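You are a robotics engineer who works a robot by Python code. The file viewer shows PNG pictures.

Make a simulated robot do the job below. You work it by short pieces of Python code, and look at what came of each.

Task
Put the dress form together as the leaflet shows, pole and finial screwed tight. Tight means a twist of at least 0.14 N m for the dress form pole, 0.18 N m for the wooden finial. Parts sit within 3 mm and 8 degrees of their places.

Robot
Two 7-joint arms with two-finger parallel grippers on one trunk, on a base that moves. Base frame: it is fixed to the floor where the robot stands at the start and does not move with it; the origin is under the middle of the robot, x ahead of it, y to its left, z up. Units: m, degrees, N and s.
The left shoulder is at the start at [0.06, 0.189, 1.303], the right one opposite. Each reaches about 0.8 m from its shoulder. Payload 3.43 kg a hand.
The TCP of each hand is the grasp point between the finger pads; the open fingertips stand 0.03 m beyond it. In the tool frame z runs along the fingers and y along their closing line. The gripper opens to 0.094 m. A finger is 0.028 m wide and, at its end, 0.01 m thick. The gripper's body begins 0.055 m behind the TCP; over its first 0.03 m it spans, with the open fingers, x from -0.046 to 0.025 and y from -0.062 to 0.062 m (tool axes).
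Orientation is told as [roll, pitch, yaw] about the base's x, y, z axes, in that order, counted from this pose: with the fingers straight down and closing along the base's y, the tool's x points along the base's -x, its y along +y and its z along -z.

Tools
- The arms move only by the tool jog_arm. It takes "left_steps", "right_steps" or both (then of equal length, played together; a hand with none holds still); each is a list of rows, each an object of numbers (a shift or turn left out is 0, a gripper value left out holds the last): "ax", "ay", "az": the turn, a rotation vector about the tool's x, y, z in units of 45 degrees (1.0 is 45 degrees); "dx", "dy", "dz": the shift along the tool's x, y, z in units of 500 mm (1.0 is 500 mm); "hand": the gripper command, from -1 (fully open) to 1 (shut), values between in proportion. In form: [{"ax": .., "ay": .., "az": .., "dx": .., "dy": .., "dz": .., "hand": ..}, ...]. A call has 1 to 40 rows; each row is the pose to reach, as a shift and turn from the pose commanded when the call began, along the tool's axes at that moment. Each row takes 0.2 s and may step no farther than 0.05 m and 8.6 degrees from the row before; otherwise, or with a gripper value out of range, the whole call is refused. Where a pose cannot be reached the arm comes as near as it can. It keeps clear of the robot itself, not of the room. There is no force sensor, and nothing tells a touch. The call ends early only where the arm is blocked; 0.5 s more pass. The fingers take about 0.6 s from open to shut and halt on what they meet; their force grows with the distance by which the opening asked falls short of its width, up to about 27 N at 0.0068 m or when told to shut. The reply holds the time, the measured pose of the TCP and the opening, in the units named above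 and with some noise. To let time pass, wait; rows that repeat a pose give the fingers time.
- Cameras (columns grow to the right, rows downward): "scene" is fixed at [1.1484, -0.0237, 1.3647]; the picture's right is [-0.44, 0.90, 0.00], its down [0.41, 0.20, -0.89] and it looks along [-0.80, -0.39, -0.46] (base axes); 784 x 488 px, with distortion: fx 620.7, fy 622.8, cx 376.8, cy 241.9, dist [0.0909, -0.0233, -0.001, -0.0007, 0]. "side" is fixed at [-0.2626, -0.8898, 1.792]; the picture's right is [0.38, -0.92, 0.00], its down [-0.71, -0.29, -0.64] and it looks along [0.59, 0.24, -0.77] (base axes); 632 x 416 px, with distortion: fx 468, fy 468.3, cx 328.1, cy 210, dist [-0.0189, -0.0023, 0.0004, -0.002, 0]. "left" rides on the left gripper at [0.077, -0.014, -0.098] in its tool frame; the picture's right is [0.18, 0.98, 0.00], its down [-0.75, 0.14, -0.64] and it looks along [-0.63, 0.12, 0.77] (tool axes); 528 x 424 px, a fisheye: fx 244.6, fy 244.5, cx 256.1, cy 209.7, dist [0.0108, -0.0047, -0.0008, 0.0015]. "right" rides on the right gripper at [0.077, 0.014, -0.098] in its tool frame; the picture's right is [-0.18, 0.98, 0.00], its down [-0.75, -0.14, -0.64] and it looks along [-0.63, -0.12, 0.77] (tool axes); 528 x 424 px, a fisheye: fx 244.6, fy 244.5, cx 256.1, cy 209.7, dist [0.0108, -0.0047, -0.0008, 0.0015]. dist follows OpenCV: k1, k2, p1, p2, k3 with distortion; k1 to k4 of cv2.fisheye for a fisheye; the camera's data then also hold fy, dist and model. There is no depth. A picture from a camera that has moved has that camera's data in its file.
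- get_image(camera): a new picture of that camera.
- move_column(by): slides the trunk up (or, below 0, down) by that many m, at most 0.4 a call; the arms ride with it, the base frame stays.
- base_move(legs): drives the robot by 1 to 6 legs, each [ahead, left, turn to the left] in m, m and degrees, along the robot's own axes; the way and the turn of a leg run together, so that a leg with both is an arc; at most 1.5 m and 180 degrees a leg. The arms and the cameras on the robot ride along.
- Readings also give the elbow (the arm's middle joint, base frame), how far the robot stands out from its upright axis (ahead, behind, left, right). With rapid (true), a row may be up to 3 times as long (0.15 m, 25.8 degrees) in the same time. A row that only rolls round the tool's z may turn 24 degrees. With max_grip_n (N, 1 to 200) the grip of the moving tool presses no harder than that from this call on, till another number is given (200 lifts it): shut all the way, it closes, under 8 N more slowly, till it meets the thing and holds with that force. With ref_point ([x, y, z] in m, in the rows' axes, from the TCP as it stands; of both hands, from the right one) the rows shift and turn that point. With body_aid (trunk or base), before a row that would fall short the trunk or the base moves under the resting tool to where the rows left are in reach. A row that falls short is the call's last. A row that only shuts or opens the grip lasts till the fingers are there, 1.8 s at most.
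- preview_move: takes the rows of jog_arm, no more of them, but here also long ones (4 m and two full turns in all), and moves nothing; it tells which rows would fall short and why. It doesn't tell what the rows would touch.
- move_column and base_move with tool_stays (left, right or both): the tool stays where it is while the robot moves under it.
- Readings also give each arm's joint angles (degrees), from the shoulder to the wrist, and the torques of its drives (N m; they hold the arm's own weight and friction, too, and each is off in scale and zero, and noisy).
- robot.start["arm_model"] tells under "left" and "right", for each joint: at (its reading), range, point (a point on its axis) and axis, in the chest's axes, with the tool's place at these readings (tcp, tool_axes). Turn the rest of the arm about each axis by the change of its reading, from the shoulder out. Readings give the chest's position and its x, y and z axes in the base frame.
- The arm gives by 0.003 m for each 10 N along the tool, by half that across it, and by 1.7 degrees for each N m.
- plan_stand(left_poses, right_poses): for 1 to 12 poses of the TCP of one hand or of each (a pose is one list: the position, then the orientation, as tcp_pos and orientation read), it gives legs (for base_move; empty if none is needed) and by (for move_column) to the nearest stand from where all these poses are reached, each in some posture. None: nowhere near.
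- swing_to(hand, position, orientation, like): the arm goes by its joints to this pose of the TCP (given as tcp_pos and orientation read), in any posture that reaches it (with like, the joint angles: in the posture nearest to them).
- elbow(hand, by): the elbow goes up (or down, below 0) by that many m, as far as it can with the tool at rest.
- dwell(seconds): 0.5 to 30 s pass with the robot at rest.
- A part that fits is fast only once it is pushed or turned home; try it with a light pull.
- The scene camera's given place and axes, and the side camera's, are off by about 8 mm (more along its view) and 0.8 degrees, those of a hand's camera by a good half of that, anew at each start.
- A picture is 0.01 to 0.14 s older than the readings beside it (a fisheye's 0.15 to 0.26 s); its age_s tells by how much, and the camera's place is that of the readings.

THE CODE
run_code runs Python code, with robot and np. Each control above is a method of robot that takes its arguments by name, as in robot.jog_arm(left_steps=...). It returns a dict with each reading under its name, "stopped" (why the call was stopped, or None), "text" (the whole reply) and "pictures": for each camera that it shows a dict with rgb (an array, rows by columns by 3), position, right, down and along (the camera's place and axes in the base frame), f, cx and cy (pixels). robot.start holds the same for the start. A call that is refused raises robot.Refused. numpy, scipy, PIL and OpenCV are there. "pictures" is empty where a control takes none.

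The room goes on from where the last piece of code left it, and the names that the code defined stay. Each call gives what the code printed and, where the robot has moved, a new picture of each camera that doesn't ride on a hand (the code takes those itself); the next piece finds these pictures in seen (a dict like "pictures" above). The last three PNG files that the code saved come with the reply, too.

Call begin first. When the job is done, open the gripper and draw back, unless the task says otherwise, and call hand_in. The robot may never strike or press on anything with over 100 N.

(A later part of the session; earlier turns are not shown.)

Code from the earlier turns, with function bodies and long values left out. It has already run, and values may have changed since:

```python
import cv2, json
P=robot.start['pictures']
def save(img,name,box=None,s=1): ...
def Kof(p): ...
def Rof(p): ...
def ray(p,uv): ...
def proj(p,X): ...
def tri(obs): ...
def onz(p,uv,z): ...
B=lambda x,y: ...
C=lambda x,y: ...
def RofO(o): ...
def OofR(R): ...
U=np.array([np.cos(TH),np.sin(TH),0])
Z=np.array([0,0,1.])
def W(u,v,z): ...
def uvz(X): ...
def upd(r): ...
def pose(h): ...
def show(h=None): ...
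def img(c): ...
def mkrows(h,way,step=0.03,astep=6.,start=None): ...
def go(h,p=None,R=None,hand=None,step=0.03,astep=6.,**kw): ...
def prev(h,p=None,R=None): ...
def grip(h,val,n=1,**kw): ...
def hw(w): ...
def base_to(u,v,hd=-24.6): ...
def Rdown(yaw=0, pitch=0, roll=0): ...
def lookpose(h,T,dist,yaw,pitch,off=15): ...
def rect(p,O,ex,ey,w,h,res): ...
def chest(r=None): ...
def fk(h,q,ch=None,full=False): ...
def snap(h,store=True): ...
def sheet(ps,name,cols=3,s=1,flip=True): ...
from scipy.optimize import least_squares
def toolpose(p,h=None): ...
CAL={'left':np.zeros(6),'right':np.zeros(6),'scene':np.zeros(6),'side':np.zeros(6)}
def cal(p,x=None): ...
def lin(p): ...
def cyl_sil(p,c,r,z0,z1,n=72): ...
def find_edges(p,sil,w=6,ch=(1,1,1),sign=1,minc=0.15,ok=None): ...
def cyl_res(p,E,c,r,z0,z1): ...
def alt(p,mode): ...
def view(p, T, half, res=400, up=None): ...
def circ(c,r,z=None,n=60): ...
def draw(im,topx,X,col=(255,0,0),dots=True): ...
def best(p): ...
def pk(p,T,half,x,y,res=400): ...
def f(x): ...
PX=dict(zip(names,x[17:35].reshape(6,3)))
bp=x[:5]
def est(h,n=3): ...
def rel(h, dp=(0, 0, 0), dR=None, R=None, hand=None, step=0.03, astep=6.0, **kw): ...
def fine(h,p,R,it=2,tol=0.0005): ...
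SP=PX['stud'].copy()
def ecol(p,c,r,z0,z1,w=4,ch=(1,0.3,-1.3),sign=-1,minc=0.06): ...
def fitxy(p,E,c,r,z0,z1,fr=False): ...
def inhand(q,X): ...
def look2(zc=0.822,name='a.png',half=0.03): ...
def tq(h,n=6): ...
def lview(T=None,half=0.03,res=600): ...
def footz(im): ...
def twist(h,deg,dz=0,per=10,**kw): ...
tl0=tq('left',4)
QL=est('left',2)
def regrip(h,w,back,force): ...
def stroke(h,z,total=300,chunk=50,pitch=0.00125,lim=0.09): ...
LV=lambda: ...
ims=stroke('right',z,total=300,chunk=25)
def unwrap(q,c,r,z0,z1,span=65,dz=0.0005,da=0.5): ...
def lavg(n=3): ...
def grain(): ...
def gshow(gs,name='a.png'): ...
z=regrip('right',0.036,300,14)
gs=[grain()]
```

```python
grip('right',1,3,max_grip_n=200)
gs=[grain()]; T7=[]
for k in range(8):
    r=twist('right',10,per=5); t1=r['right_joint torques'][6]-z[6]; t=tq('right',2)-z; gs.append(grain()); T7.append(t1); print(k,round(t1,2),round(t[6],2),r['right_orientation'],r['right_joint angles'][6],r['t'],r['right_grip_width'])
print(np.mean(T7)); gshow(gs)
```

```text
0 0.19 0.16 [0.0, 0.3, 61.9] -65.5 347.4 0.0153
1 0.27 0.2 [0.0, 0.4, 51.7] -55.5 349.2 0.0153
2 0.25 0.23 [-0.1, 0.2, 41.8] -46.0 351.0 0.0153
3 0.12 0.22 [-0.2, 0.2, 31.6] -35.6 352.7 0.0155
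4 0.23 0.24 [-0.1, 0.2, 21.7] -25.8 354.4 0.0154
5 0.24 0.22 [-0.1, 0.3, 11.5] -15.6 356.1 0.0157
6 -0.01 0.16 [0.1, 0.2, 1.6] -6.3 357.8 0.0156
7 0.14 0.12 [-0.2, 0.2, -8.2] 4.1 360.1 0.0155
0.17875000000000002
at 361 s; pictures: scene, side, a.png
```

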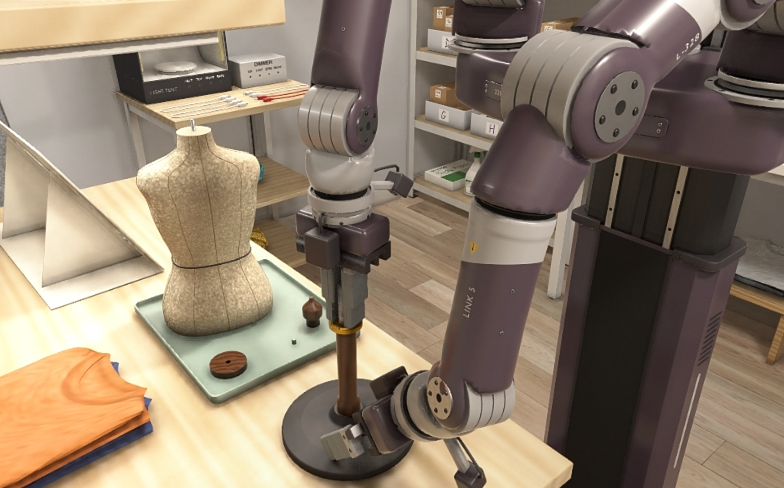

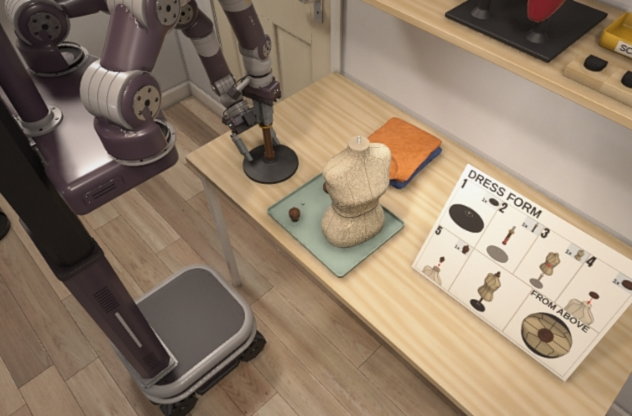

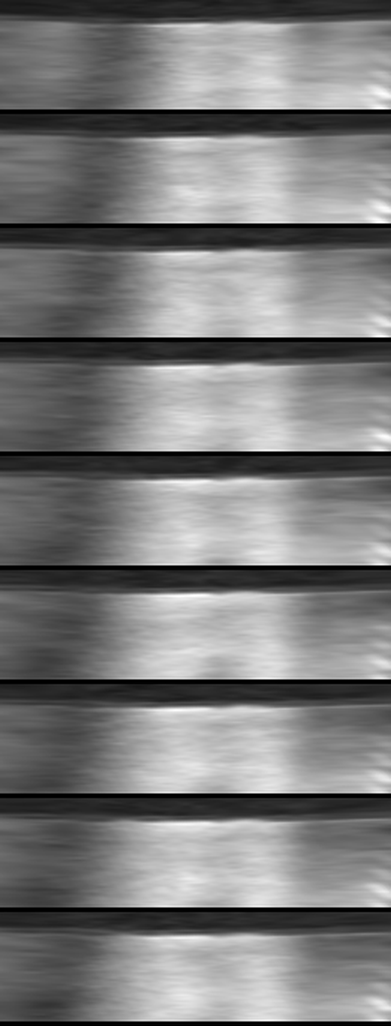

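```python
grip('right',hw(0.05),3)
print('zero',tq('right',6))
im0=LV()
rel('right',(0,0,0.08),step=0.02)
rel('left',(0,0,0.012),step=0.004)
rel('left',W(0,0.06,0.04),step=0.02)
go('right',np.r_[SP[:2],1.05],Rdown(0),astep=8)
q=est('right'); ql=est('left')
def basefit(q):
    E=find_edges(q,cyl_sil(q,bp[:2],*bp[2:]),w=4,minc=0.3,ok=lambda a,b:a<0.5 and b>0.62); return fitxy(q,E,bp[:2],*bp[2:])
print(basefit(q),basefit(ql))
E=ecol(q,SP,0.02,0.937,0.941); print(fitxy(q,E,SP,0.02,0.937,0.941,True))
im,tp,_=view(q,np.r_[SP[:2],0.94],0.06,600); draw(im,tp,circ(SP,0.02,0.941));draw(im,tp,circ(SP,0.008,0.991))
im2,_,_=view(ql,np.r_[SP[:2],0.83],0.04,600)
sheet([im,im2],'a.png',2)
go('right',W(0.68,-0.10,1.20),Rdown(0))
go('right',W(0.70,-0.39,1.20),Rdown(0),hand=-1); qa=est('right'); show()
sheet([qa],'b.png',1,2)
```

```text
zero [  0.095  -10.625   -6.47    -3.4117  -0.0467   0.055   -0.0567]
(array([ 0.6217, -0.3321]), np.float64(0.0848021898294205), np.float64(0.06505804298056356), 42) (array([ 0.6218, -0.3345]), np.float64(0.0848021898294205), np.float64(0.5027614158934008), 46)
(array([ 0.6227, -0.3334]), np.float64(0.020231160756036964), np.float64(0.17358214817312), 51)
left pos [0.6678, -0.2328, 0.8736] uvz [0.7041 0.0663 0.8736] ori [0.2, -45.0, -114.9] w 0.094 
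   q [1.9, 72.3, 28.7, 70.7, -100.1, -45.9, 11.1] tq [-0.06, -15.21, -7.13, -1.61, 0.17, -0.75, 0.04] elb [0.6572, -0.0711, 1.2817]
right pos [0.4744, -0.6456, 1.1993] uvz [ 0.7001 -0.3895  1.1993] ori [0.2, 0.1, -24.8] w 0.0941 
   q [29.9, 21.7, 18.7, 87.4, 0.2, 52.1, -29.7] tq [0.08, -9.3, -7.17, -5.73, -0.05, 0.05, -0.08] elb [0.3356, -0.4563, 1.5448]
t 379.9 base [0.249, -0.1036, -24.2] chest [0.2495, -0.1057, 1.2983] trunk [-0.87, 0.12] out [0.498, 0.243, 0.256, 0.463]
at 380 s; pictures: scene, side, a.png, b.png
```

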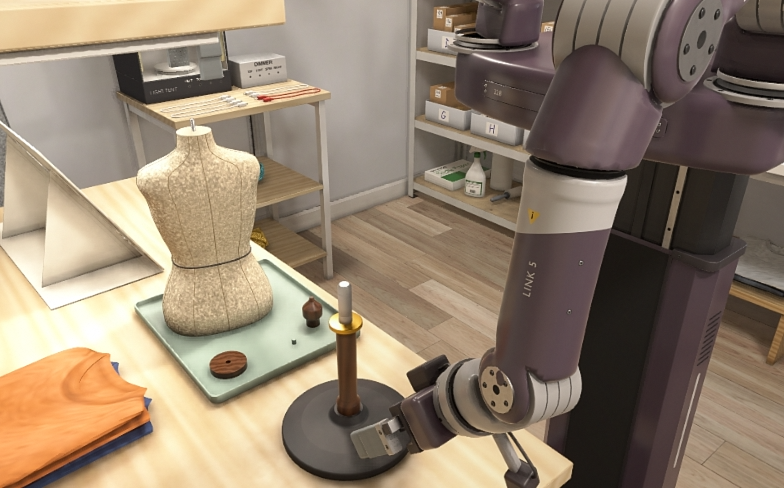

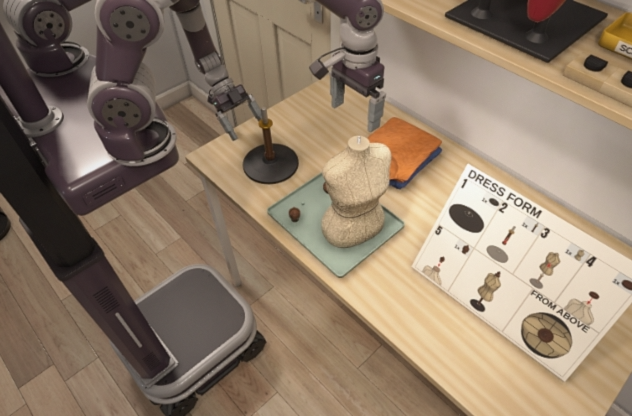

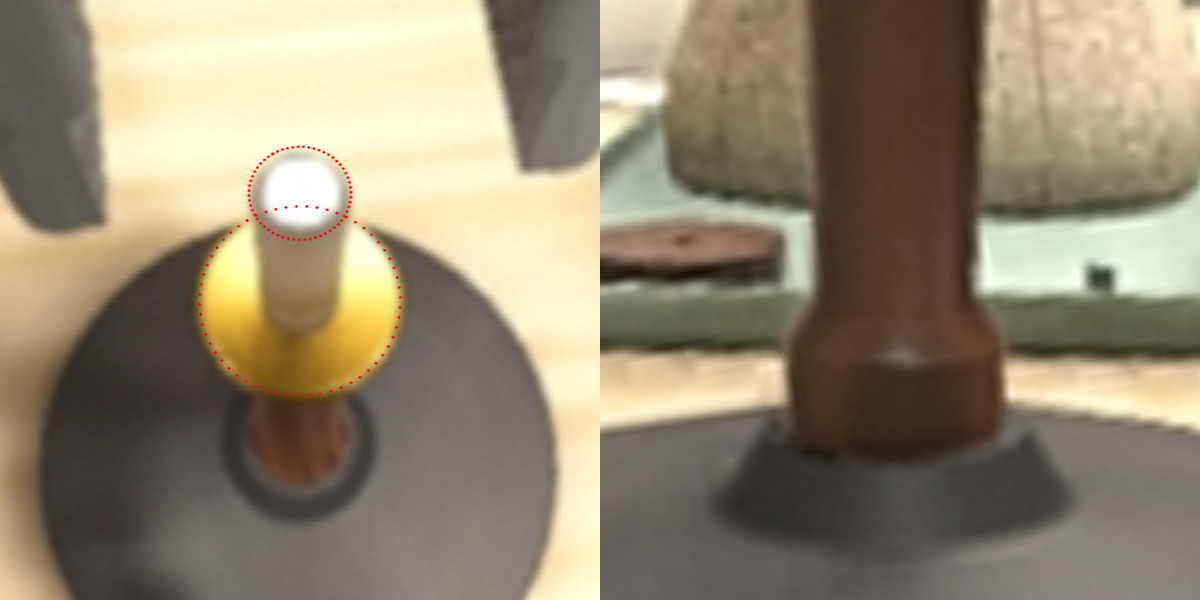

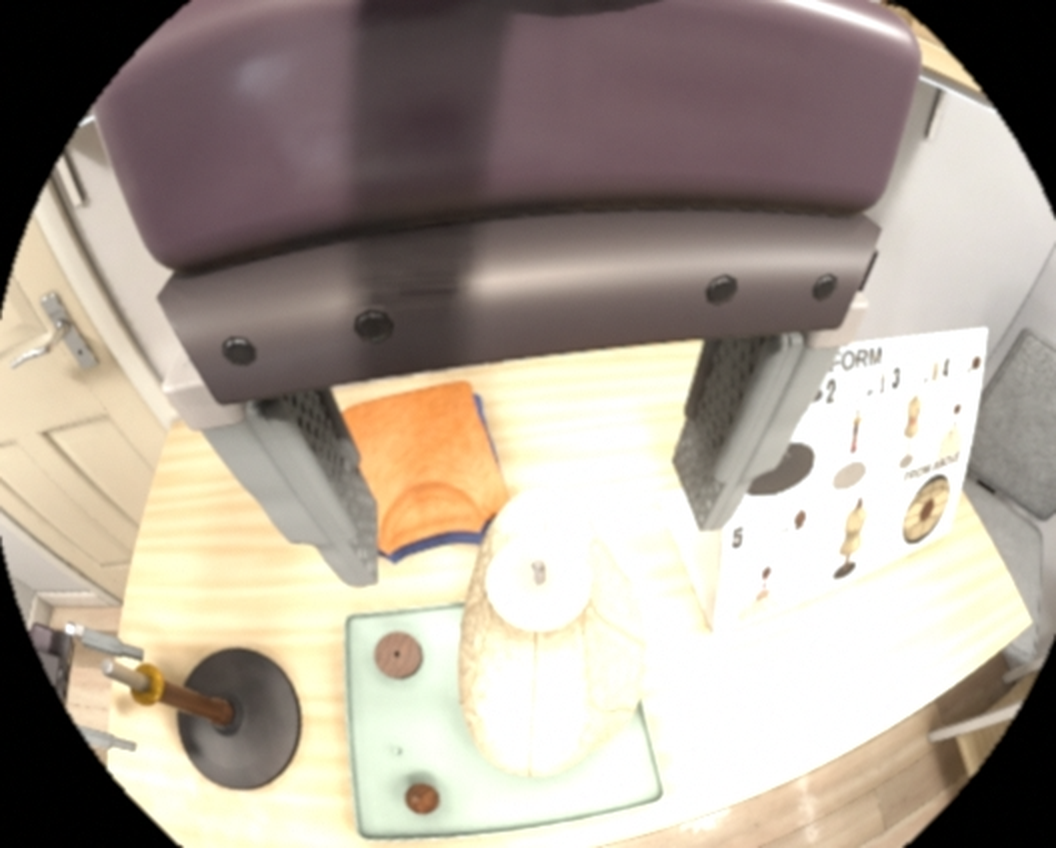

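```python
go('left',W(0.70,0.16,0.98),Rdown(-90,45))
upd(robot.move_column(by=0.11))
NT=W(0.711,-0.395,1.091)
go('right',W(0.60,-0.39,1.27),Rdown(0,20))
p,R=lookpose('right',NT-0.02*Z,0.22,-10,45,off=35); print(uvz(p)); go('right',p,R); qb=est('right'); show('right')
go('right',W(0.66,-0.39,1.19),Rdown(0,20))
go('right',W(0.71,-0.395,1.17),Rdown(60,0),astep=8); qc=est('right'); show('right')
go('right',W(0.71,-0.395,1.17),Rdown(0,0),astep=8); qd=est('right'); show('right')
ims=[view(q_,NT,0.05,500)[0] for q_ in (qa,qb,qc,qd)]+[view(qb,NT-0.06*Z,0.12,500)[0],view(seen['scene'],np.array([0.4779,-0.652,1.0943])+0.007*np.array([0.44,-0.9,0]),0.05,500)[0]]
sheet(ims,'a.png',3)
```

```text
[ 0.6171 -0.3927  1.0944]
right pos [0.3987, -0.611, 1.0924] uvz [ 0.6169 -0.3896  1.0924] ori [0.4, -44.6, -34.7] w 0.0941 
   q [52.9, 2.4, 89.7, 79.9, 130.2, 39.2, -170.8] tq [0.03, -5.94, -6.03, -2.92, 0.05, 0.61, -0.06] elb [0.2577, -0.4605, 1.5045]
right pos [0.4824, -0.6563, 1.1698] uvz [ 0.7118 -0.3959  1.1698] ori [-0.2, 0.2, 35.5] w 0.0941 
   q [29.9, 47.5, -2.3, 100.3, -0.1, 34.3, -89.5] tq [0.08, -11.01, -6.56, -4.62, -0.06, 0.07, -0.06] elb [0.371, -0.5079, 1.582]
right pos [0.48, -0.6561, 1.1705] uvz [ 0.7096 -0.3967  1.1705] ori [0.3, 0.0, -24.6] w 0.0941 
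   q [30.1, 46.7, -0.7, 99.6, 0.4, 34.5, -30.3] tq [0.05, -11.03, -6.65, -4.56, -0.05, 0.05, -0.06] elb [0.3716, -0.5052, 1.5808]
at 397 s; pictures: scene, side, a.png
```

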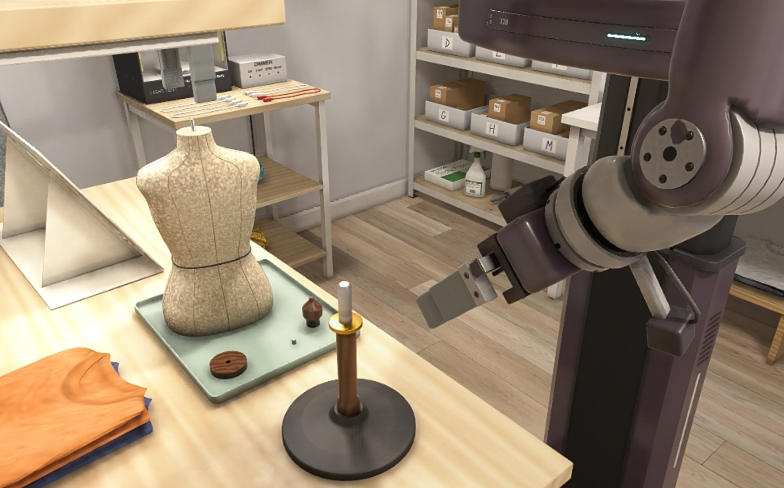

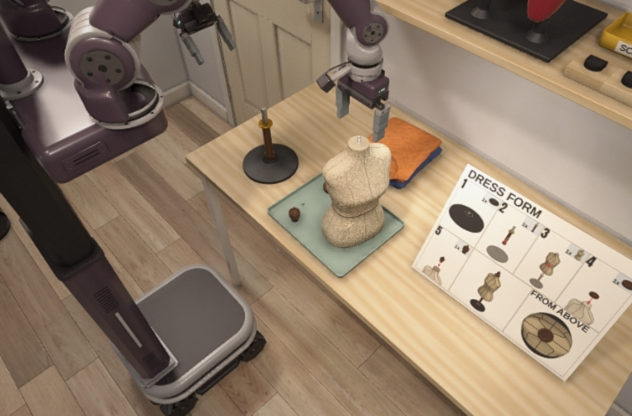

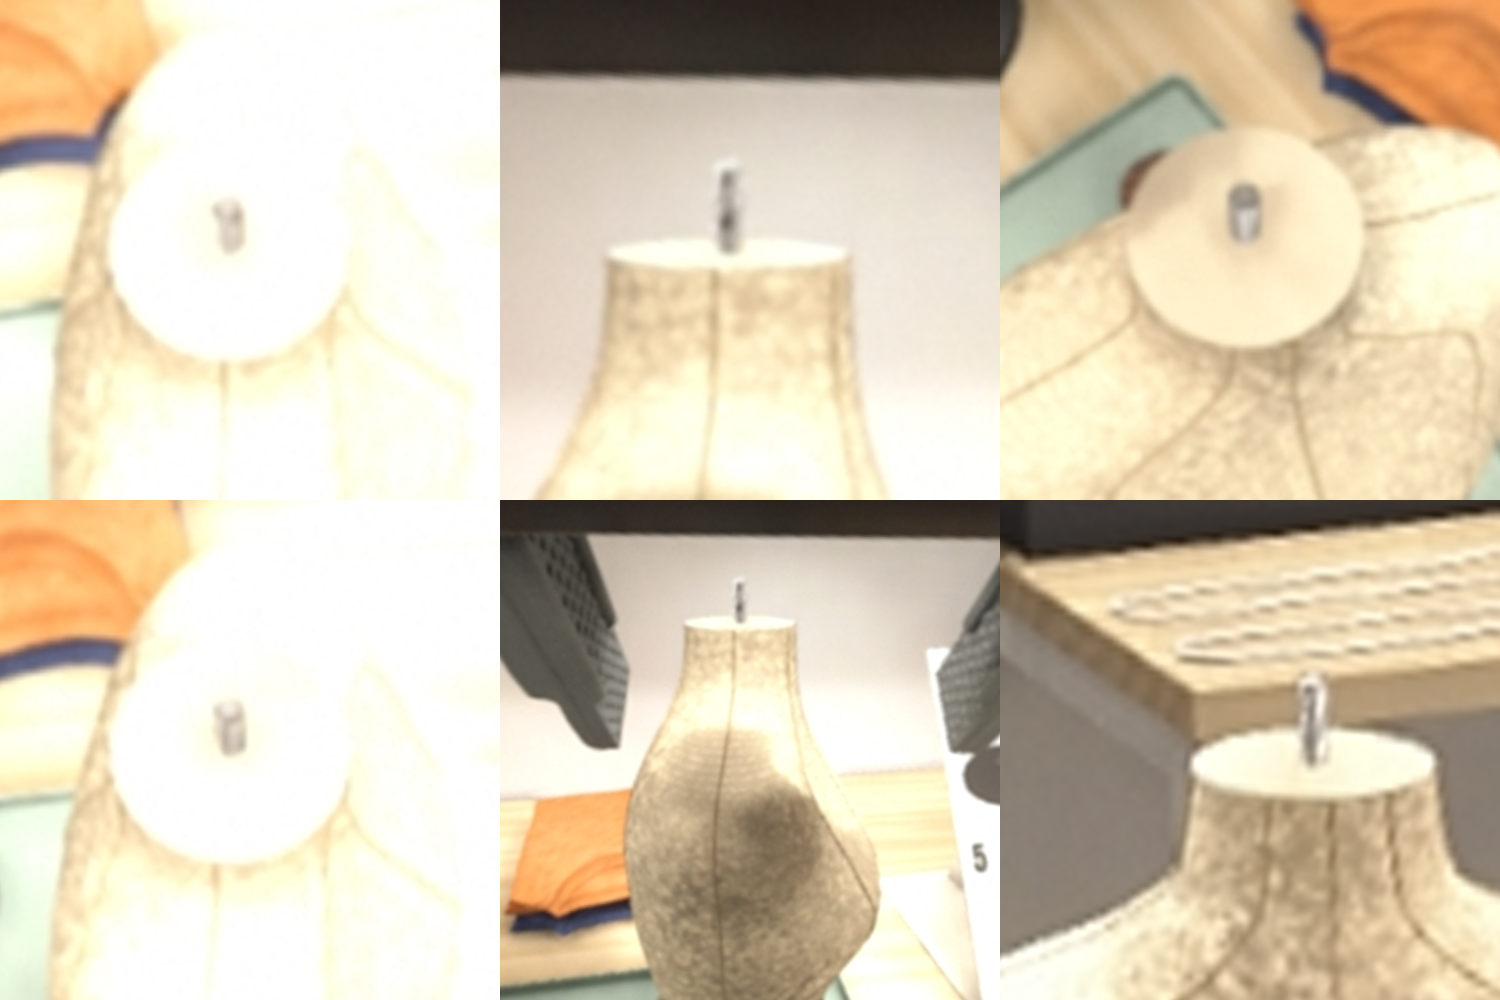

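```python
N1,e=tri([pk(qa,NT,.05,230,246,500),pk(qb,NT,.05,229,253,500),pk(qc,NT,.05,245,237,500),pk(qd,NT,.05,231,248,500)]); print(N1,uvz(N1),e)
N2,e=tri([pk(qa,NT,.05,228,208,500),pk(qb,NT,.05,228,160,500),pk(qc,NT,.05,244,195,500),pk(qd,NT,.05,229,211,500)]); print(N2,uvz(N2),e)
def prevway(h,way):
    r=robot.preview_move(**{h+'_steps':mkrows(h,way,0.05,8.5)}); print(r['text'])
zg=N1[2]-0.018+0.03
prevway('right',[(np.r_[N1[:2],zg],Rdown(0)),(np.r_[N1[:2],zg+0.06],Rdown(0)),(W(0.69,-0.22,zg+0.235),Rdown(-45)),(np.r_[SP[:2],zg+0.235],Rdown(-90)),(np.r_[SP[:2],zg+0.15],Rdown(-90))])
# calibrate the fixed cameras on known points
sc0=dict(P['scene']);sc0['h']='scene'; sd0=dict(P['side']);sd0['h']='side'
kn=[(PX['stud'],B(685,905),C(198,177)),(PX['pin'],B(497,414),C(319,194)),(N2,B(216,58),C(556,106)),(N1,B(221,93),C(556,132)),(PX['fin'],B(574,594),C(297,395)),(PX['collar'],B(505,511),C(323,250)),(PX['cap'],B(325,786),None)]
for p_,j in ((sc0,1),(sd0,2)):
    f=lambda x:np.concatenate([(proj(cal(p_,x),k[0])-k[j])/0.4 for k in kn if k[j] is not None]+[x[:3]/0.008,x[3:]/0.012])
    s=least_squares(f,np.zeros(6),x_scale=1e-3); CAL[p_['h']]=s.x; print(s.x,np.round(s.fun*0.4,1))
def fixed(c):
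    p=dict(img(c)); p['h']=c; return cal(p)
sd_=cal(sd0); sc_=cal(sc0)
for z_ in (1.28,1.3,1.32,1.34): print(z_,uvz(onz(sd_,(378,0),z_)),uvz(onz(sd_,(631,130),z_)),uvz(onz(sc_,(285,22),z_)))
print(ray(sc_,(285,22)),ray(sc_,(283,0)))
```

```text
[ 0.4849 -0.6525  1.09  ] [ 0.7125 -0.3914  1.09  ] [[-0.2, -0.4], [-0.4, -0.1], [0.2, 0.7], [0.0, 0.3]]
[ 0.4849 -0.6523  1.1087] [ 0.7124 -0.3912  1.1087] [[-0.0, -0.5], [-0.4, -0.1], [0.2, 0.2], [0.2, 0.8]]
every row is in reach
[-0.0013  0.0053  0.0033  0.0013 -0.0118  0.0037] [ 0.2  0.2 -0.1  0.4  0.  -0.4  0.3  0.8 -0.1 -0.5 -0.1 -0.7 -0.2  0.2 -0.1  0.3  0.2  0.  -0.4  0.1]
[-0.0012 -0.0029  0.009  -0.0029 -0.0014  0.0027] [ 0.   0.3  0.1  0.1  0.1  0.  -0.2 -0.  -0.2 -0.6  0.1  0.2 -0.1 -0.1  0.5 -0.1 -0.   0.1]
1.28 [ 0.9301 -0.2281  1.28  ] [ 0.9096 -0.8216  1.28  ] [ 0.7609 -0.0354  1.28  ]
1.3 [ 0.8988 -0.2551  1.3   ] [ 0.8791 -0.8252  1.3   ] [0.8358 0.0896 1.3   ]
1.32 [ 0.8675 -0.282   1.32  ] [ 0.8486 -0.8287  1.32  ] [0.9106 0.2146 1.32  ]
1.34 [ 0.8362 -0.309   1.34  ] [ 0.8181 -0.8323  1.34  ] [0.9855 0.3397 1.34  ]
[-0.8166 -0.561  -0.136 ] [-0.8194 -0.5633 -0.1065]
at 397 s; pictures: scene, side
```

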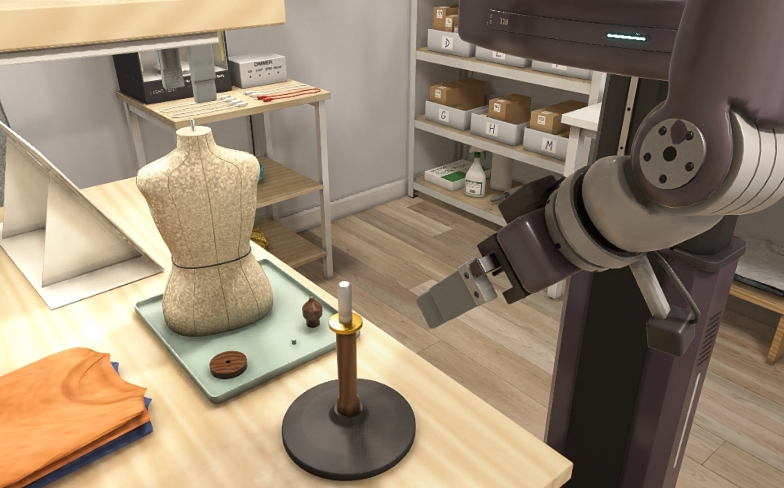

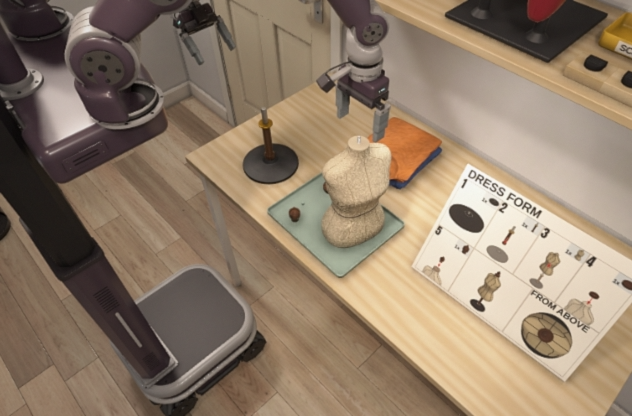

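```python
go('left',W(0.704,0.10,0.93),Rdown(-90,65)); show('left')
go('right',np.r_[N1[:2],1.125],Rdown(0),hand=hw(0.075),step=0.015)
q=fine('right',np.r_[N1[:2],1.102],Rdown(0),it=2)
tr0=tq('right',6)
grip('right',hw(0.06),2)
grip('right',1,3,max_grip_n=8); show('right')
grip('right',1,3,max_grip_n=200); show('right')
q1=est('right')
rel('right',(0,0,0.02),step=0.004)
print(tq('right',6)-tr0); q2=est('right'); show('right')
sheet([view(q_,q_['T']-0.012*Z,0.06,600)[0] for q_ in (q,q1,q2)],'a.png',3)
```

```text
left pos [0.6841, -0.2034, 0.9306] uvz [0.7067 0.0998 0.9306] ori [-0.3, -65.1, -114.1] w 0.094 
   q [13.0, 97.3, 14.1, 55.9, -108.3, -68.6, 13.3] tq [0.18, -15.39, -7.18, -1.63, 0.26, -0.88, 0.0] elb [0.6667, -0.0152, 1.274]
  fine err mm [ -0.1  -0.6 -20.8] deg [ 0.    0.23 -0.12]
  fine err mm [-0.7  0.5 -1.1] deg [ 0.1  -0.12 -0.03]
  fine err mm [-0.6 -0.4 -0.5] deg [ 0.09 -0.08 -0.02]
right pos [0.4847, -0.6523, 1.1026] uvz [ 0.7122 -0.3913  1.1026] ori [-0.2, 0.0, -24.6] w 0.0501 
   q [29.1, 54.4, 2.7, 96.0, -0.5, 26.8, -28.4] tq [-0.26, -11.53, -6.52, -3.94, 0.01, -0.02, -0.05] elb [0.3923, -0.528, 1.534]
right pos [0.4849, -0.6526, 1.1027] uvz [ 0.7126 -0.3915  1.1027] ori [-0.2, 0.1, -24.6] w 0.0496 
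   q [29.1, 54.5, 2.6, 95.8, -0.5, 27.0, -28.3] tq [-0.28, -11.49, -6.74, -4.4, 0.04, -0.02, -0.1] elb [0.3923, -0.528, 1.534]
[ 0.0383 -1.1167 -0.8333 -0.8017 -0.005  -0.01    0.0033]
right pos [0.4844, -0.6518, 1.1207] uvz [ 0.7118 -0.391   1.1207] ori [-0.1, 0.2, -24.6] w 0.0496 
   q [29.2, 51.7, 2.2, 97.2, -0.4, 28.8, -28.5] tq [0.09, -12.71, -7.49, -4.88, -0.06, 0.05, -0.05] elb [0.3855, -0.5226, 1.5471]
at 420 s; pictures: scene, side, a.png
```

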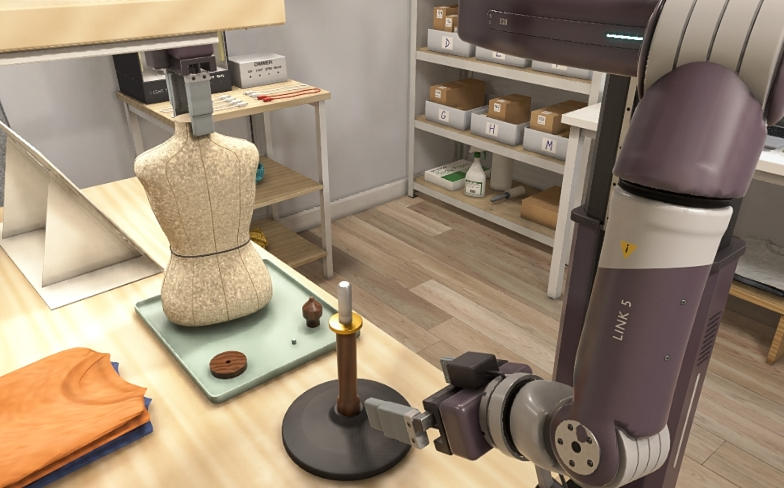

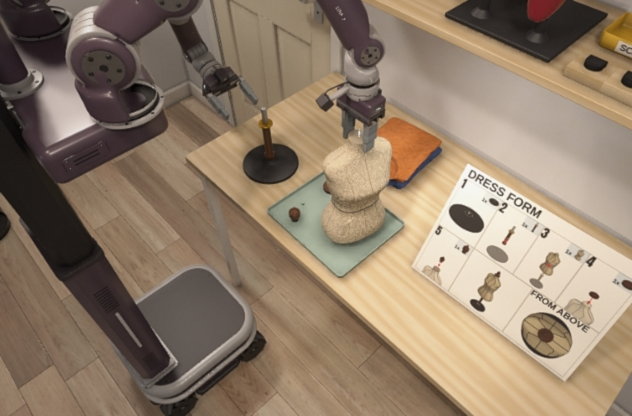

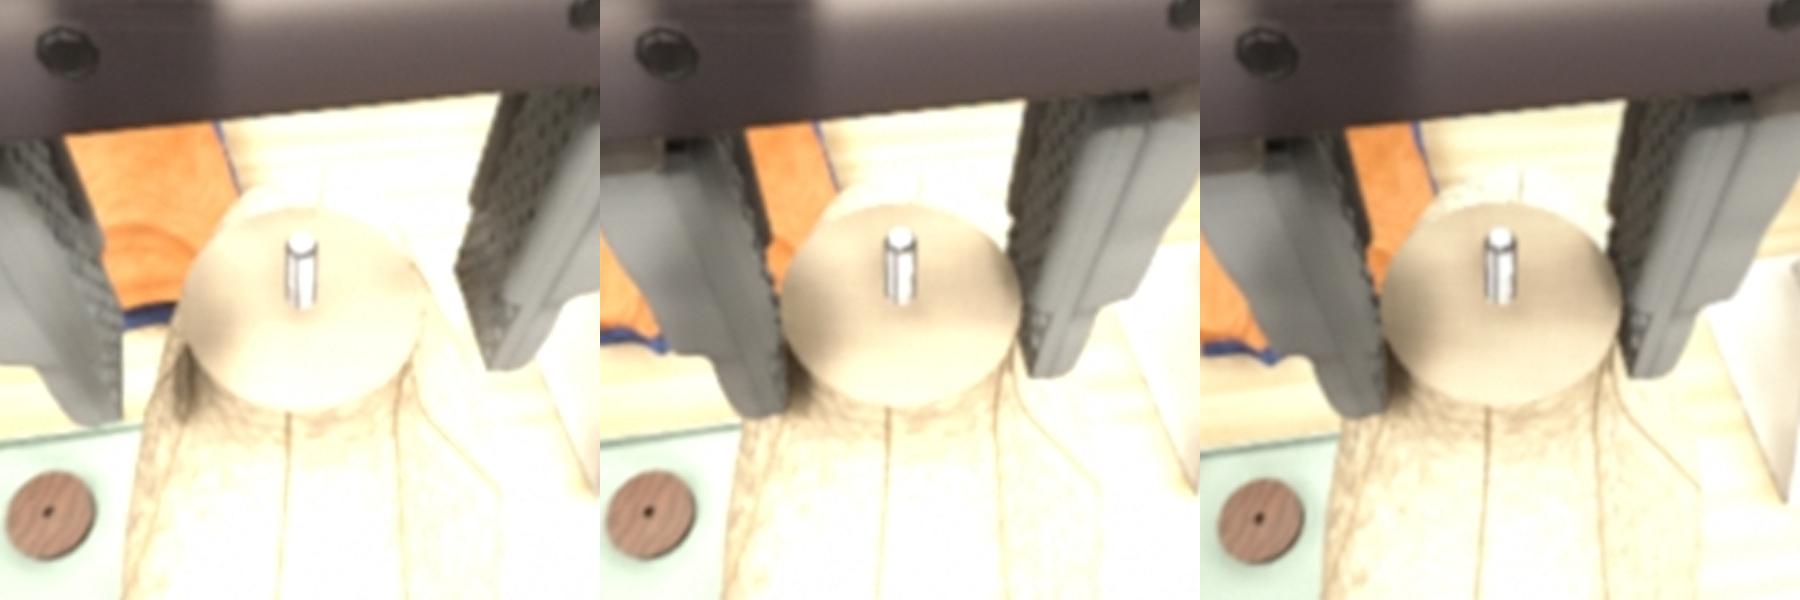

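```python
go('right',np.r_[N1[:2],1.23],Rdown(0),step=0.015)
go('right',W(0.695,-0.25,1.335),Rdown(-20),step=0.015,astep=4)
go('right',W(0.695,-0.20,1.335),Rdown(-90),step=0.015,astep=4); show('right')
go('right',np.r_[SP[:2],1.335],Rdown(-90),step=0.015)
q=est('right'); ql=est('left'); show()
im,tp,_=view(ql,np.r_[SP[:2],1.0],0.1,700)
s_=fixed('scene'); im2,_,_=view(s_,np.r_[SP[:2],1.1],0.25,700)
sheet([im,im2],'a.png',2); sheet([ql,q],'b.png',2,1.5)
```

```text
right pos [0.55, -0.4717, 1.335] uvz [ 0.6964 -0.1999  1.335 ] ori [0.3, 0.2, -114.7] w 0.0496 
   q [3.5, 18.4, -2.3, 111.4, 0.3, 52.1, 86.6] tq [0.25, -8.35, -6.68, -6.9, -0.02, 0.0, -0.08] elb [0.3376, -0.3609, 1.6778]
left pos [0.6839, -0.2039, 0.9305] uvz [0.7067 0.0993 0.9305] ori [-0.2, -65.2, -114.1] w 0.094 
   q [12.9, 97.2, 14.1, 55.9, -108.2, -68.6, 13.3] tq [-0.04, -15.34, -7.07, -1.74, 0.19, -1.0, 0.0] elb [0.6679, -0.0137, 1.2771]
right pos [0.6233, -0.3325, 1.3338] uvz [ 0.7051 -0.0429  1.3338] ori [0.2, 0.1, -114.7] w 0.0496 
   q [-19.8, 23.5, -2.2, 103.6, 0.0, 54.7, 110.1] tq [0.09, -9.7, -7.11, -6.88, -0.05, 0.03, -0.06] elb [0.3789, -0.3101, 1.6675]
t 435.6 base [0.249, -0.1036, -24.2] chest [0.2512, -0.1049, 1.3843] trunk [-0.957, 0.033] out [0.501, 0.243, 0.326, 0.272]
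at 436 s; pictures: scene, side, a.png, b.png
```

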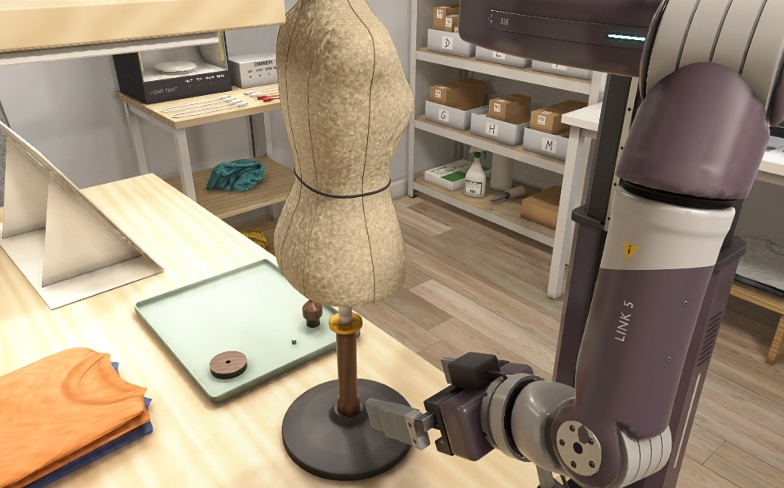

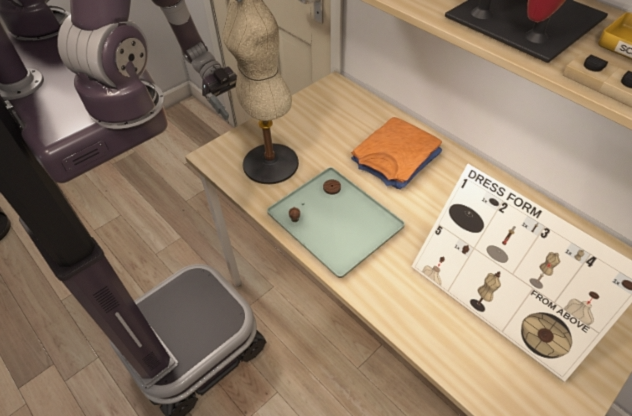

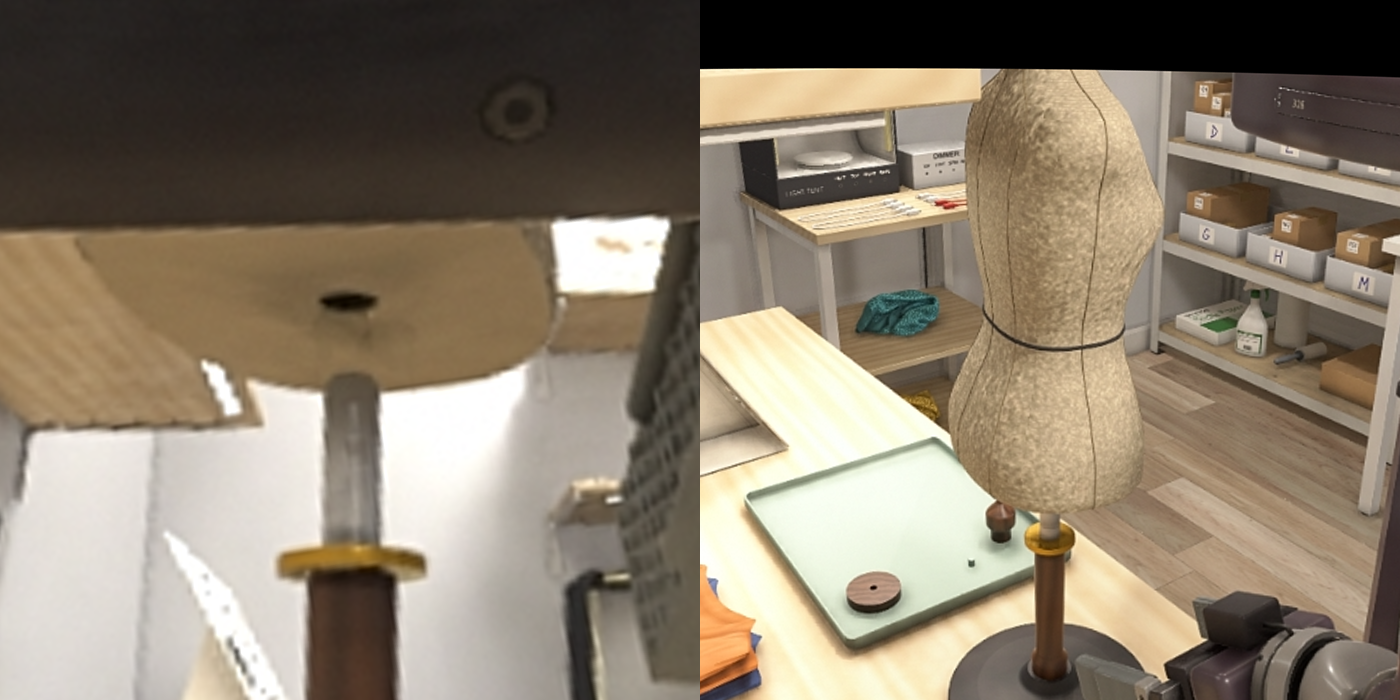

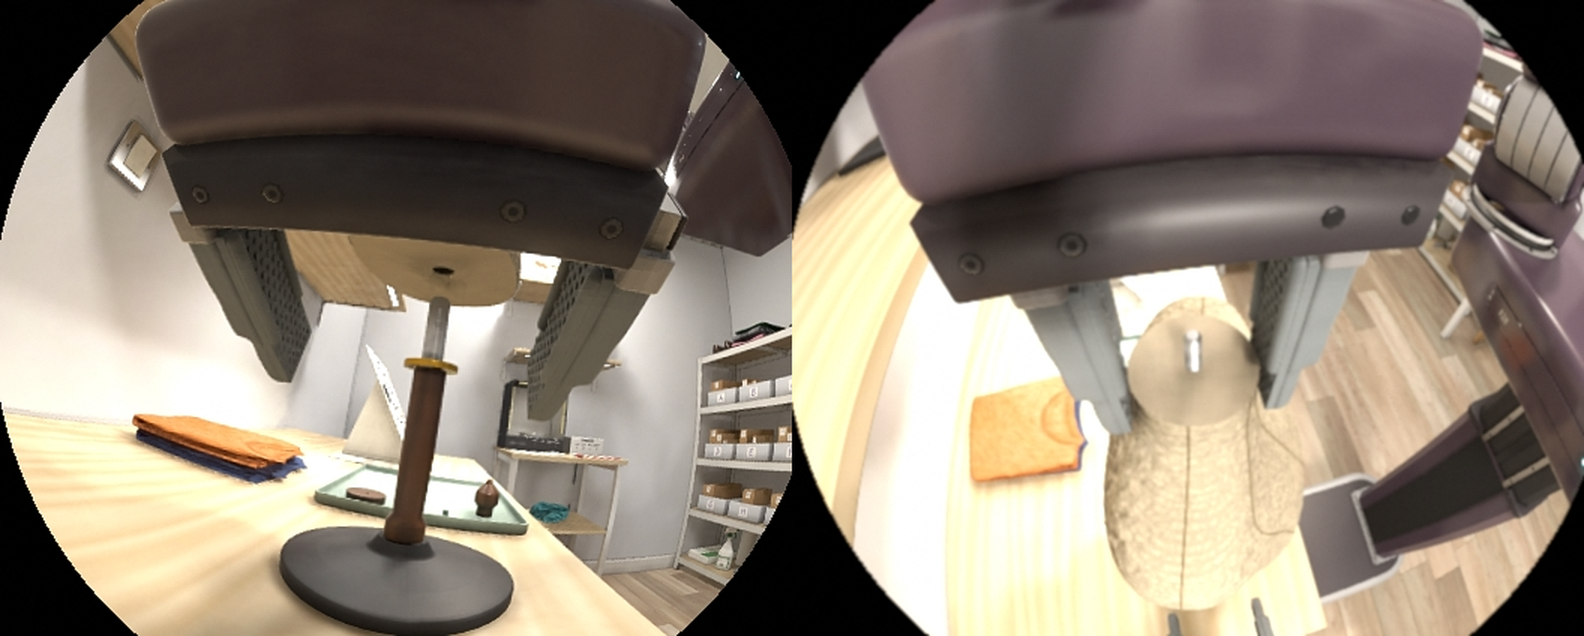

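```python
rel('right',W(-0.0005,0,-0.012),step=0.004)
def around(yaw,dist,z,pitch):
    a=np.radians(yaw); return np.r_[SP[:2],0]-dist*W(np.cos(a),np.sin(a),0)+z*Z,Rdown(yaw,pitch)
qA=est('left')
prevway('left',[around(-60,0.145,0.93,65),around(-30,0.145,0.93,65)])
go('left',*around(-60,0.145,0.93,65)); go('left',*around(-30,0.145,0.93,65)); show('left')
qB=est('left')
HT=np.r_[SP[:2],0.995]
sheet([view(q_,HT,0.03,600)[0] for q_ in (qA,qB)],'a.png',2)
```

```text
every row is in reach
left pos [0.5374, -0.2161, 0.9294] uvz [0.5786 0.0272 0.9294] ori [0.0, -65.2, -54.6] w 0.094 
   q [-41.0, 87.5, 47.4, 80.9, 9.9, -100.5, 6.4] tq [0.24, -10.63, -1.69, 1.76, 0.14, -0.87, 0.03] elb [0.4852, -0.181, 1.2566]
at 443 s; pictures: scene, side, a.png
```

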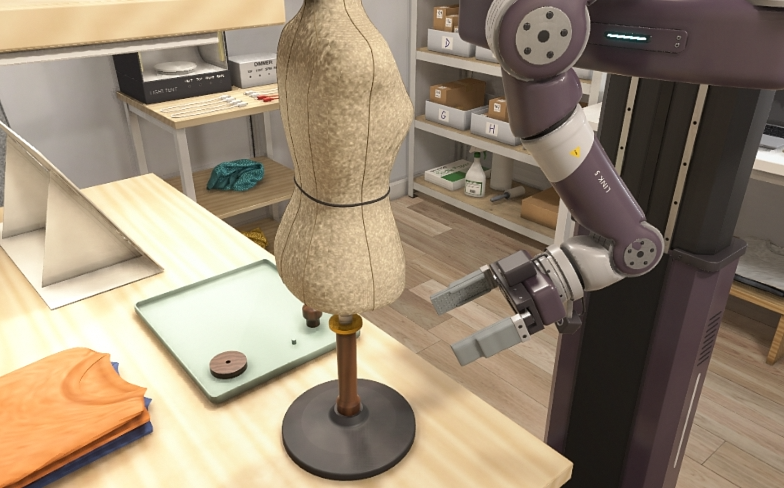

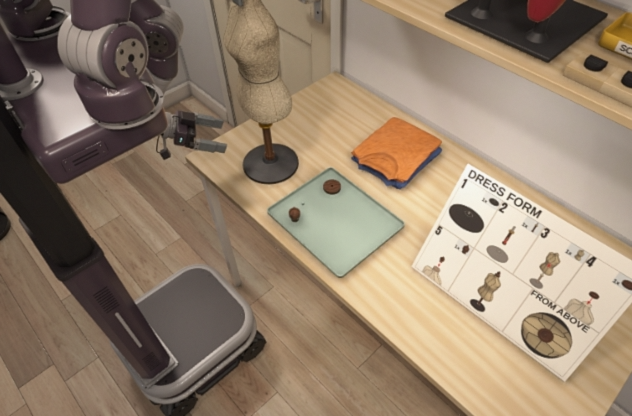

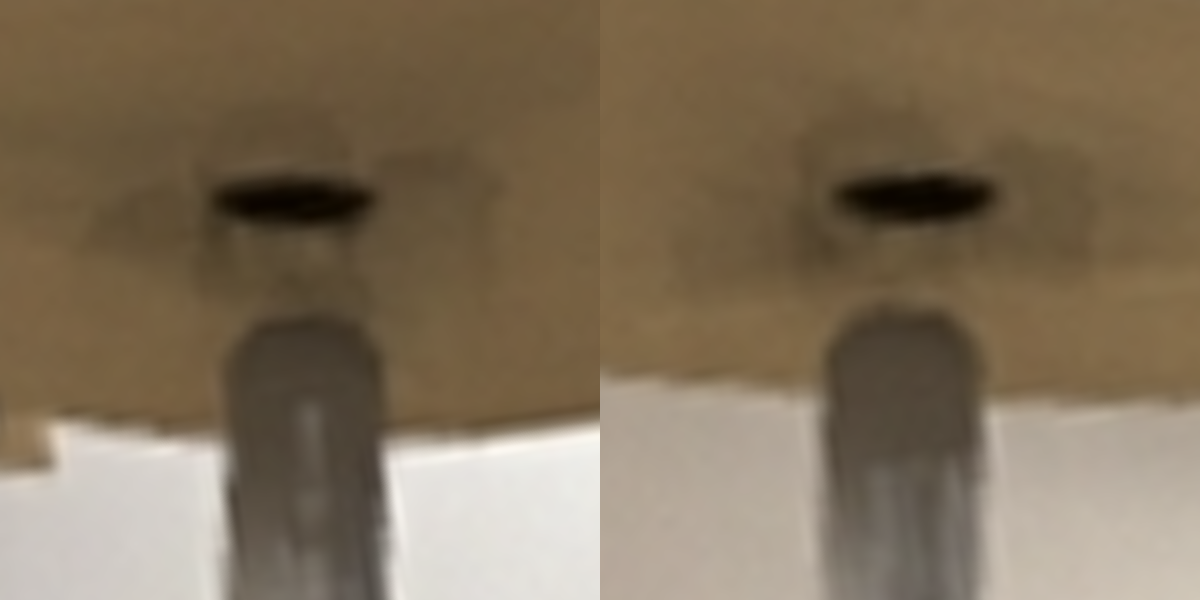

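```python
rel('right',W(-0.001,0.0021,-0.009),step=0.003)
qB=est('left'); q=est('right'); print(uvz(q['T']),OofR(q['R']))
go('left',*around(-60,0.145,0.93,65)); go('left',*around(-90,0.145,0.93,65)); qA=est('left')
sheet([view(q_,HT,0.03,600)[0] for q_ in (qA,qB)],'a.png',2); show()
```

```text
[ 0.7018 -0.0418  1.3142] [  -0.0796   -0.2172 -114.6525]
left pos [0.6818, -0.2014, 0.9315] uvz [0.7038 0.1007 0.9315] ori [-0.6, -65.1, -114.1] w 0.094 
   q [12.9, 96.4, 15.2, 56.1, -108.2, -68.4, 12.9] tq [-0.04, -14.86, -7.18, -1.56, 0.17, -0.98, 0.05] elb [0.6673, -0.0163, 1.2795]
right pos [0.6225, -0.3298, 1.3149] uvz [ 0.7033 -0.0407  1.3149] ori [-0.1, -0.2, -114.7] w 0.0496 
   q [-20.3, 24.5, -0.8, 104.5, -0.3, 51.8, 110.8] tq [0.1, -9.74, -7.19, -6.77, -0.04, 0.04, -0.06] elb [0.389, -0.3103, 1.6598]
t 452.5 base [0.249, -0.1036, -24.2] chest [0.251, -0.1044, 1.3852] trunk [-0.957, 0.033] out [0.498, 0.243, 0.325, 0.272]
at 452 s; pictures: scene, side, a.png
```

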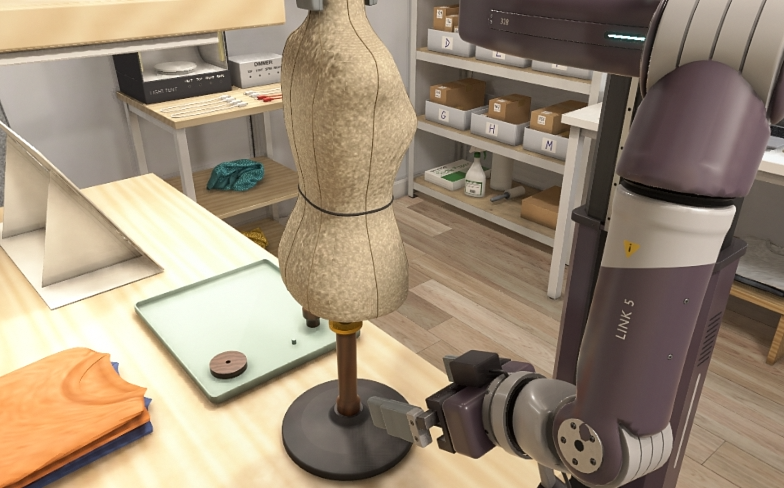

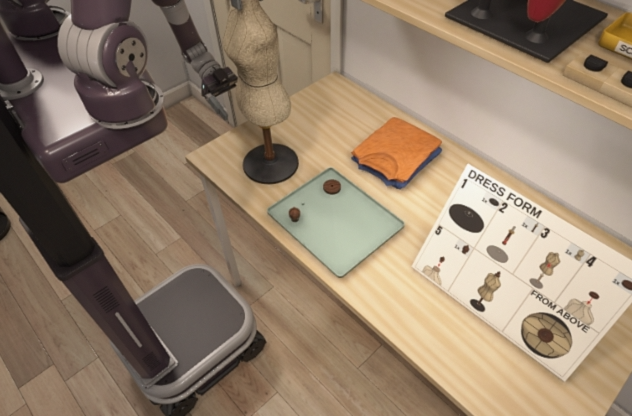

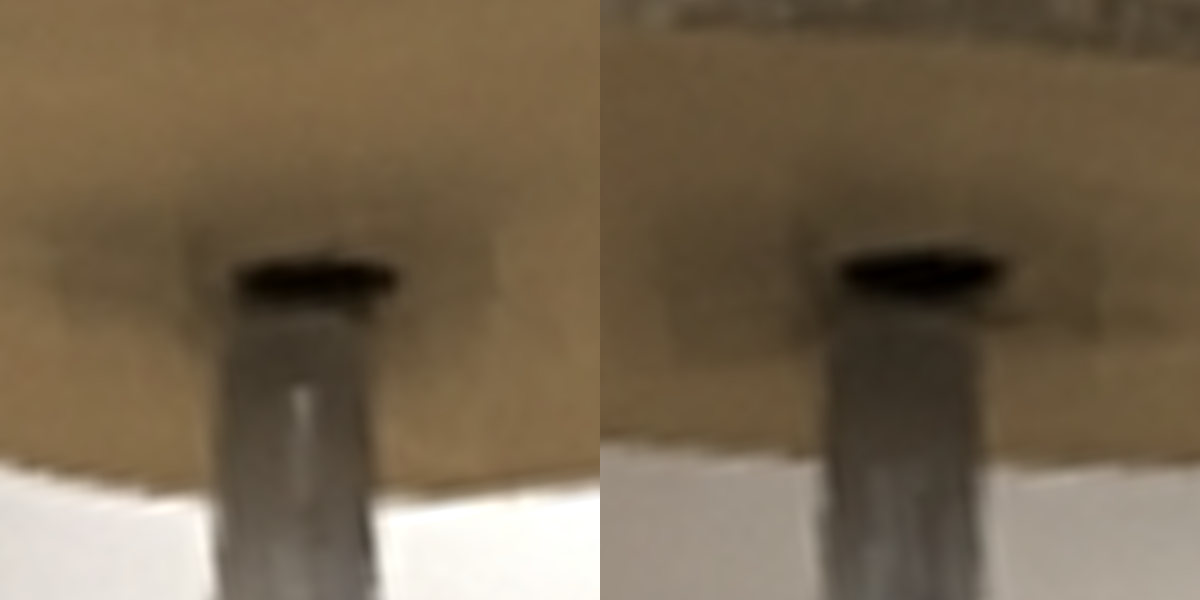

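```python
rel('right',W(0.0013,0.0007,-0.002),step=0.003)
qA=est('left'); q=est('right'); print(uvz(q['T']),OofR(q['R']))
go('left',*around(-60,0.145,0.93,65)); go('left',*around(-30,0.145,0.93,65)); qB=est('left')
sheet([view(q_,HT,0.03,600)[0] for q_ in (qA,qB)],'a.png',2); show('right')
```

```text
[ 0.7037 -0.0418  1.3111] [  -0.0771   -0.2695 -114.6852]
right pos [0.6234, -0.3301, 1.312] uvz [ 0.7042 -0.0406  1.312 ] ori [-0.1, -0.2, -114.7] w 0.0496 
   q [-20.3, 25.1, -0.7, 104.0, -0.3, 51.7, 110.8] tq [0.03, -10.1, -7.16, -6.62, -0.04, 0.04, -0.06] elb [0.3879, -0.312, 1.6573]
at 461 s; pictures: scene, side, a.png
```

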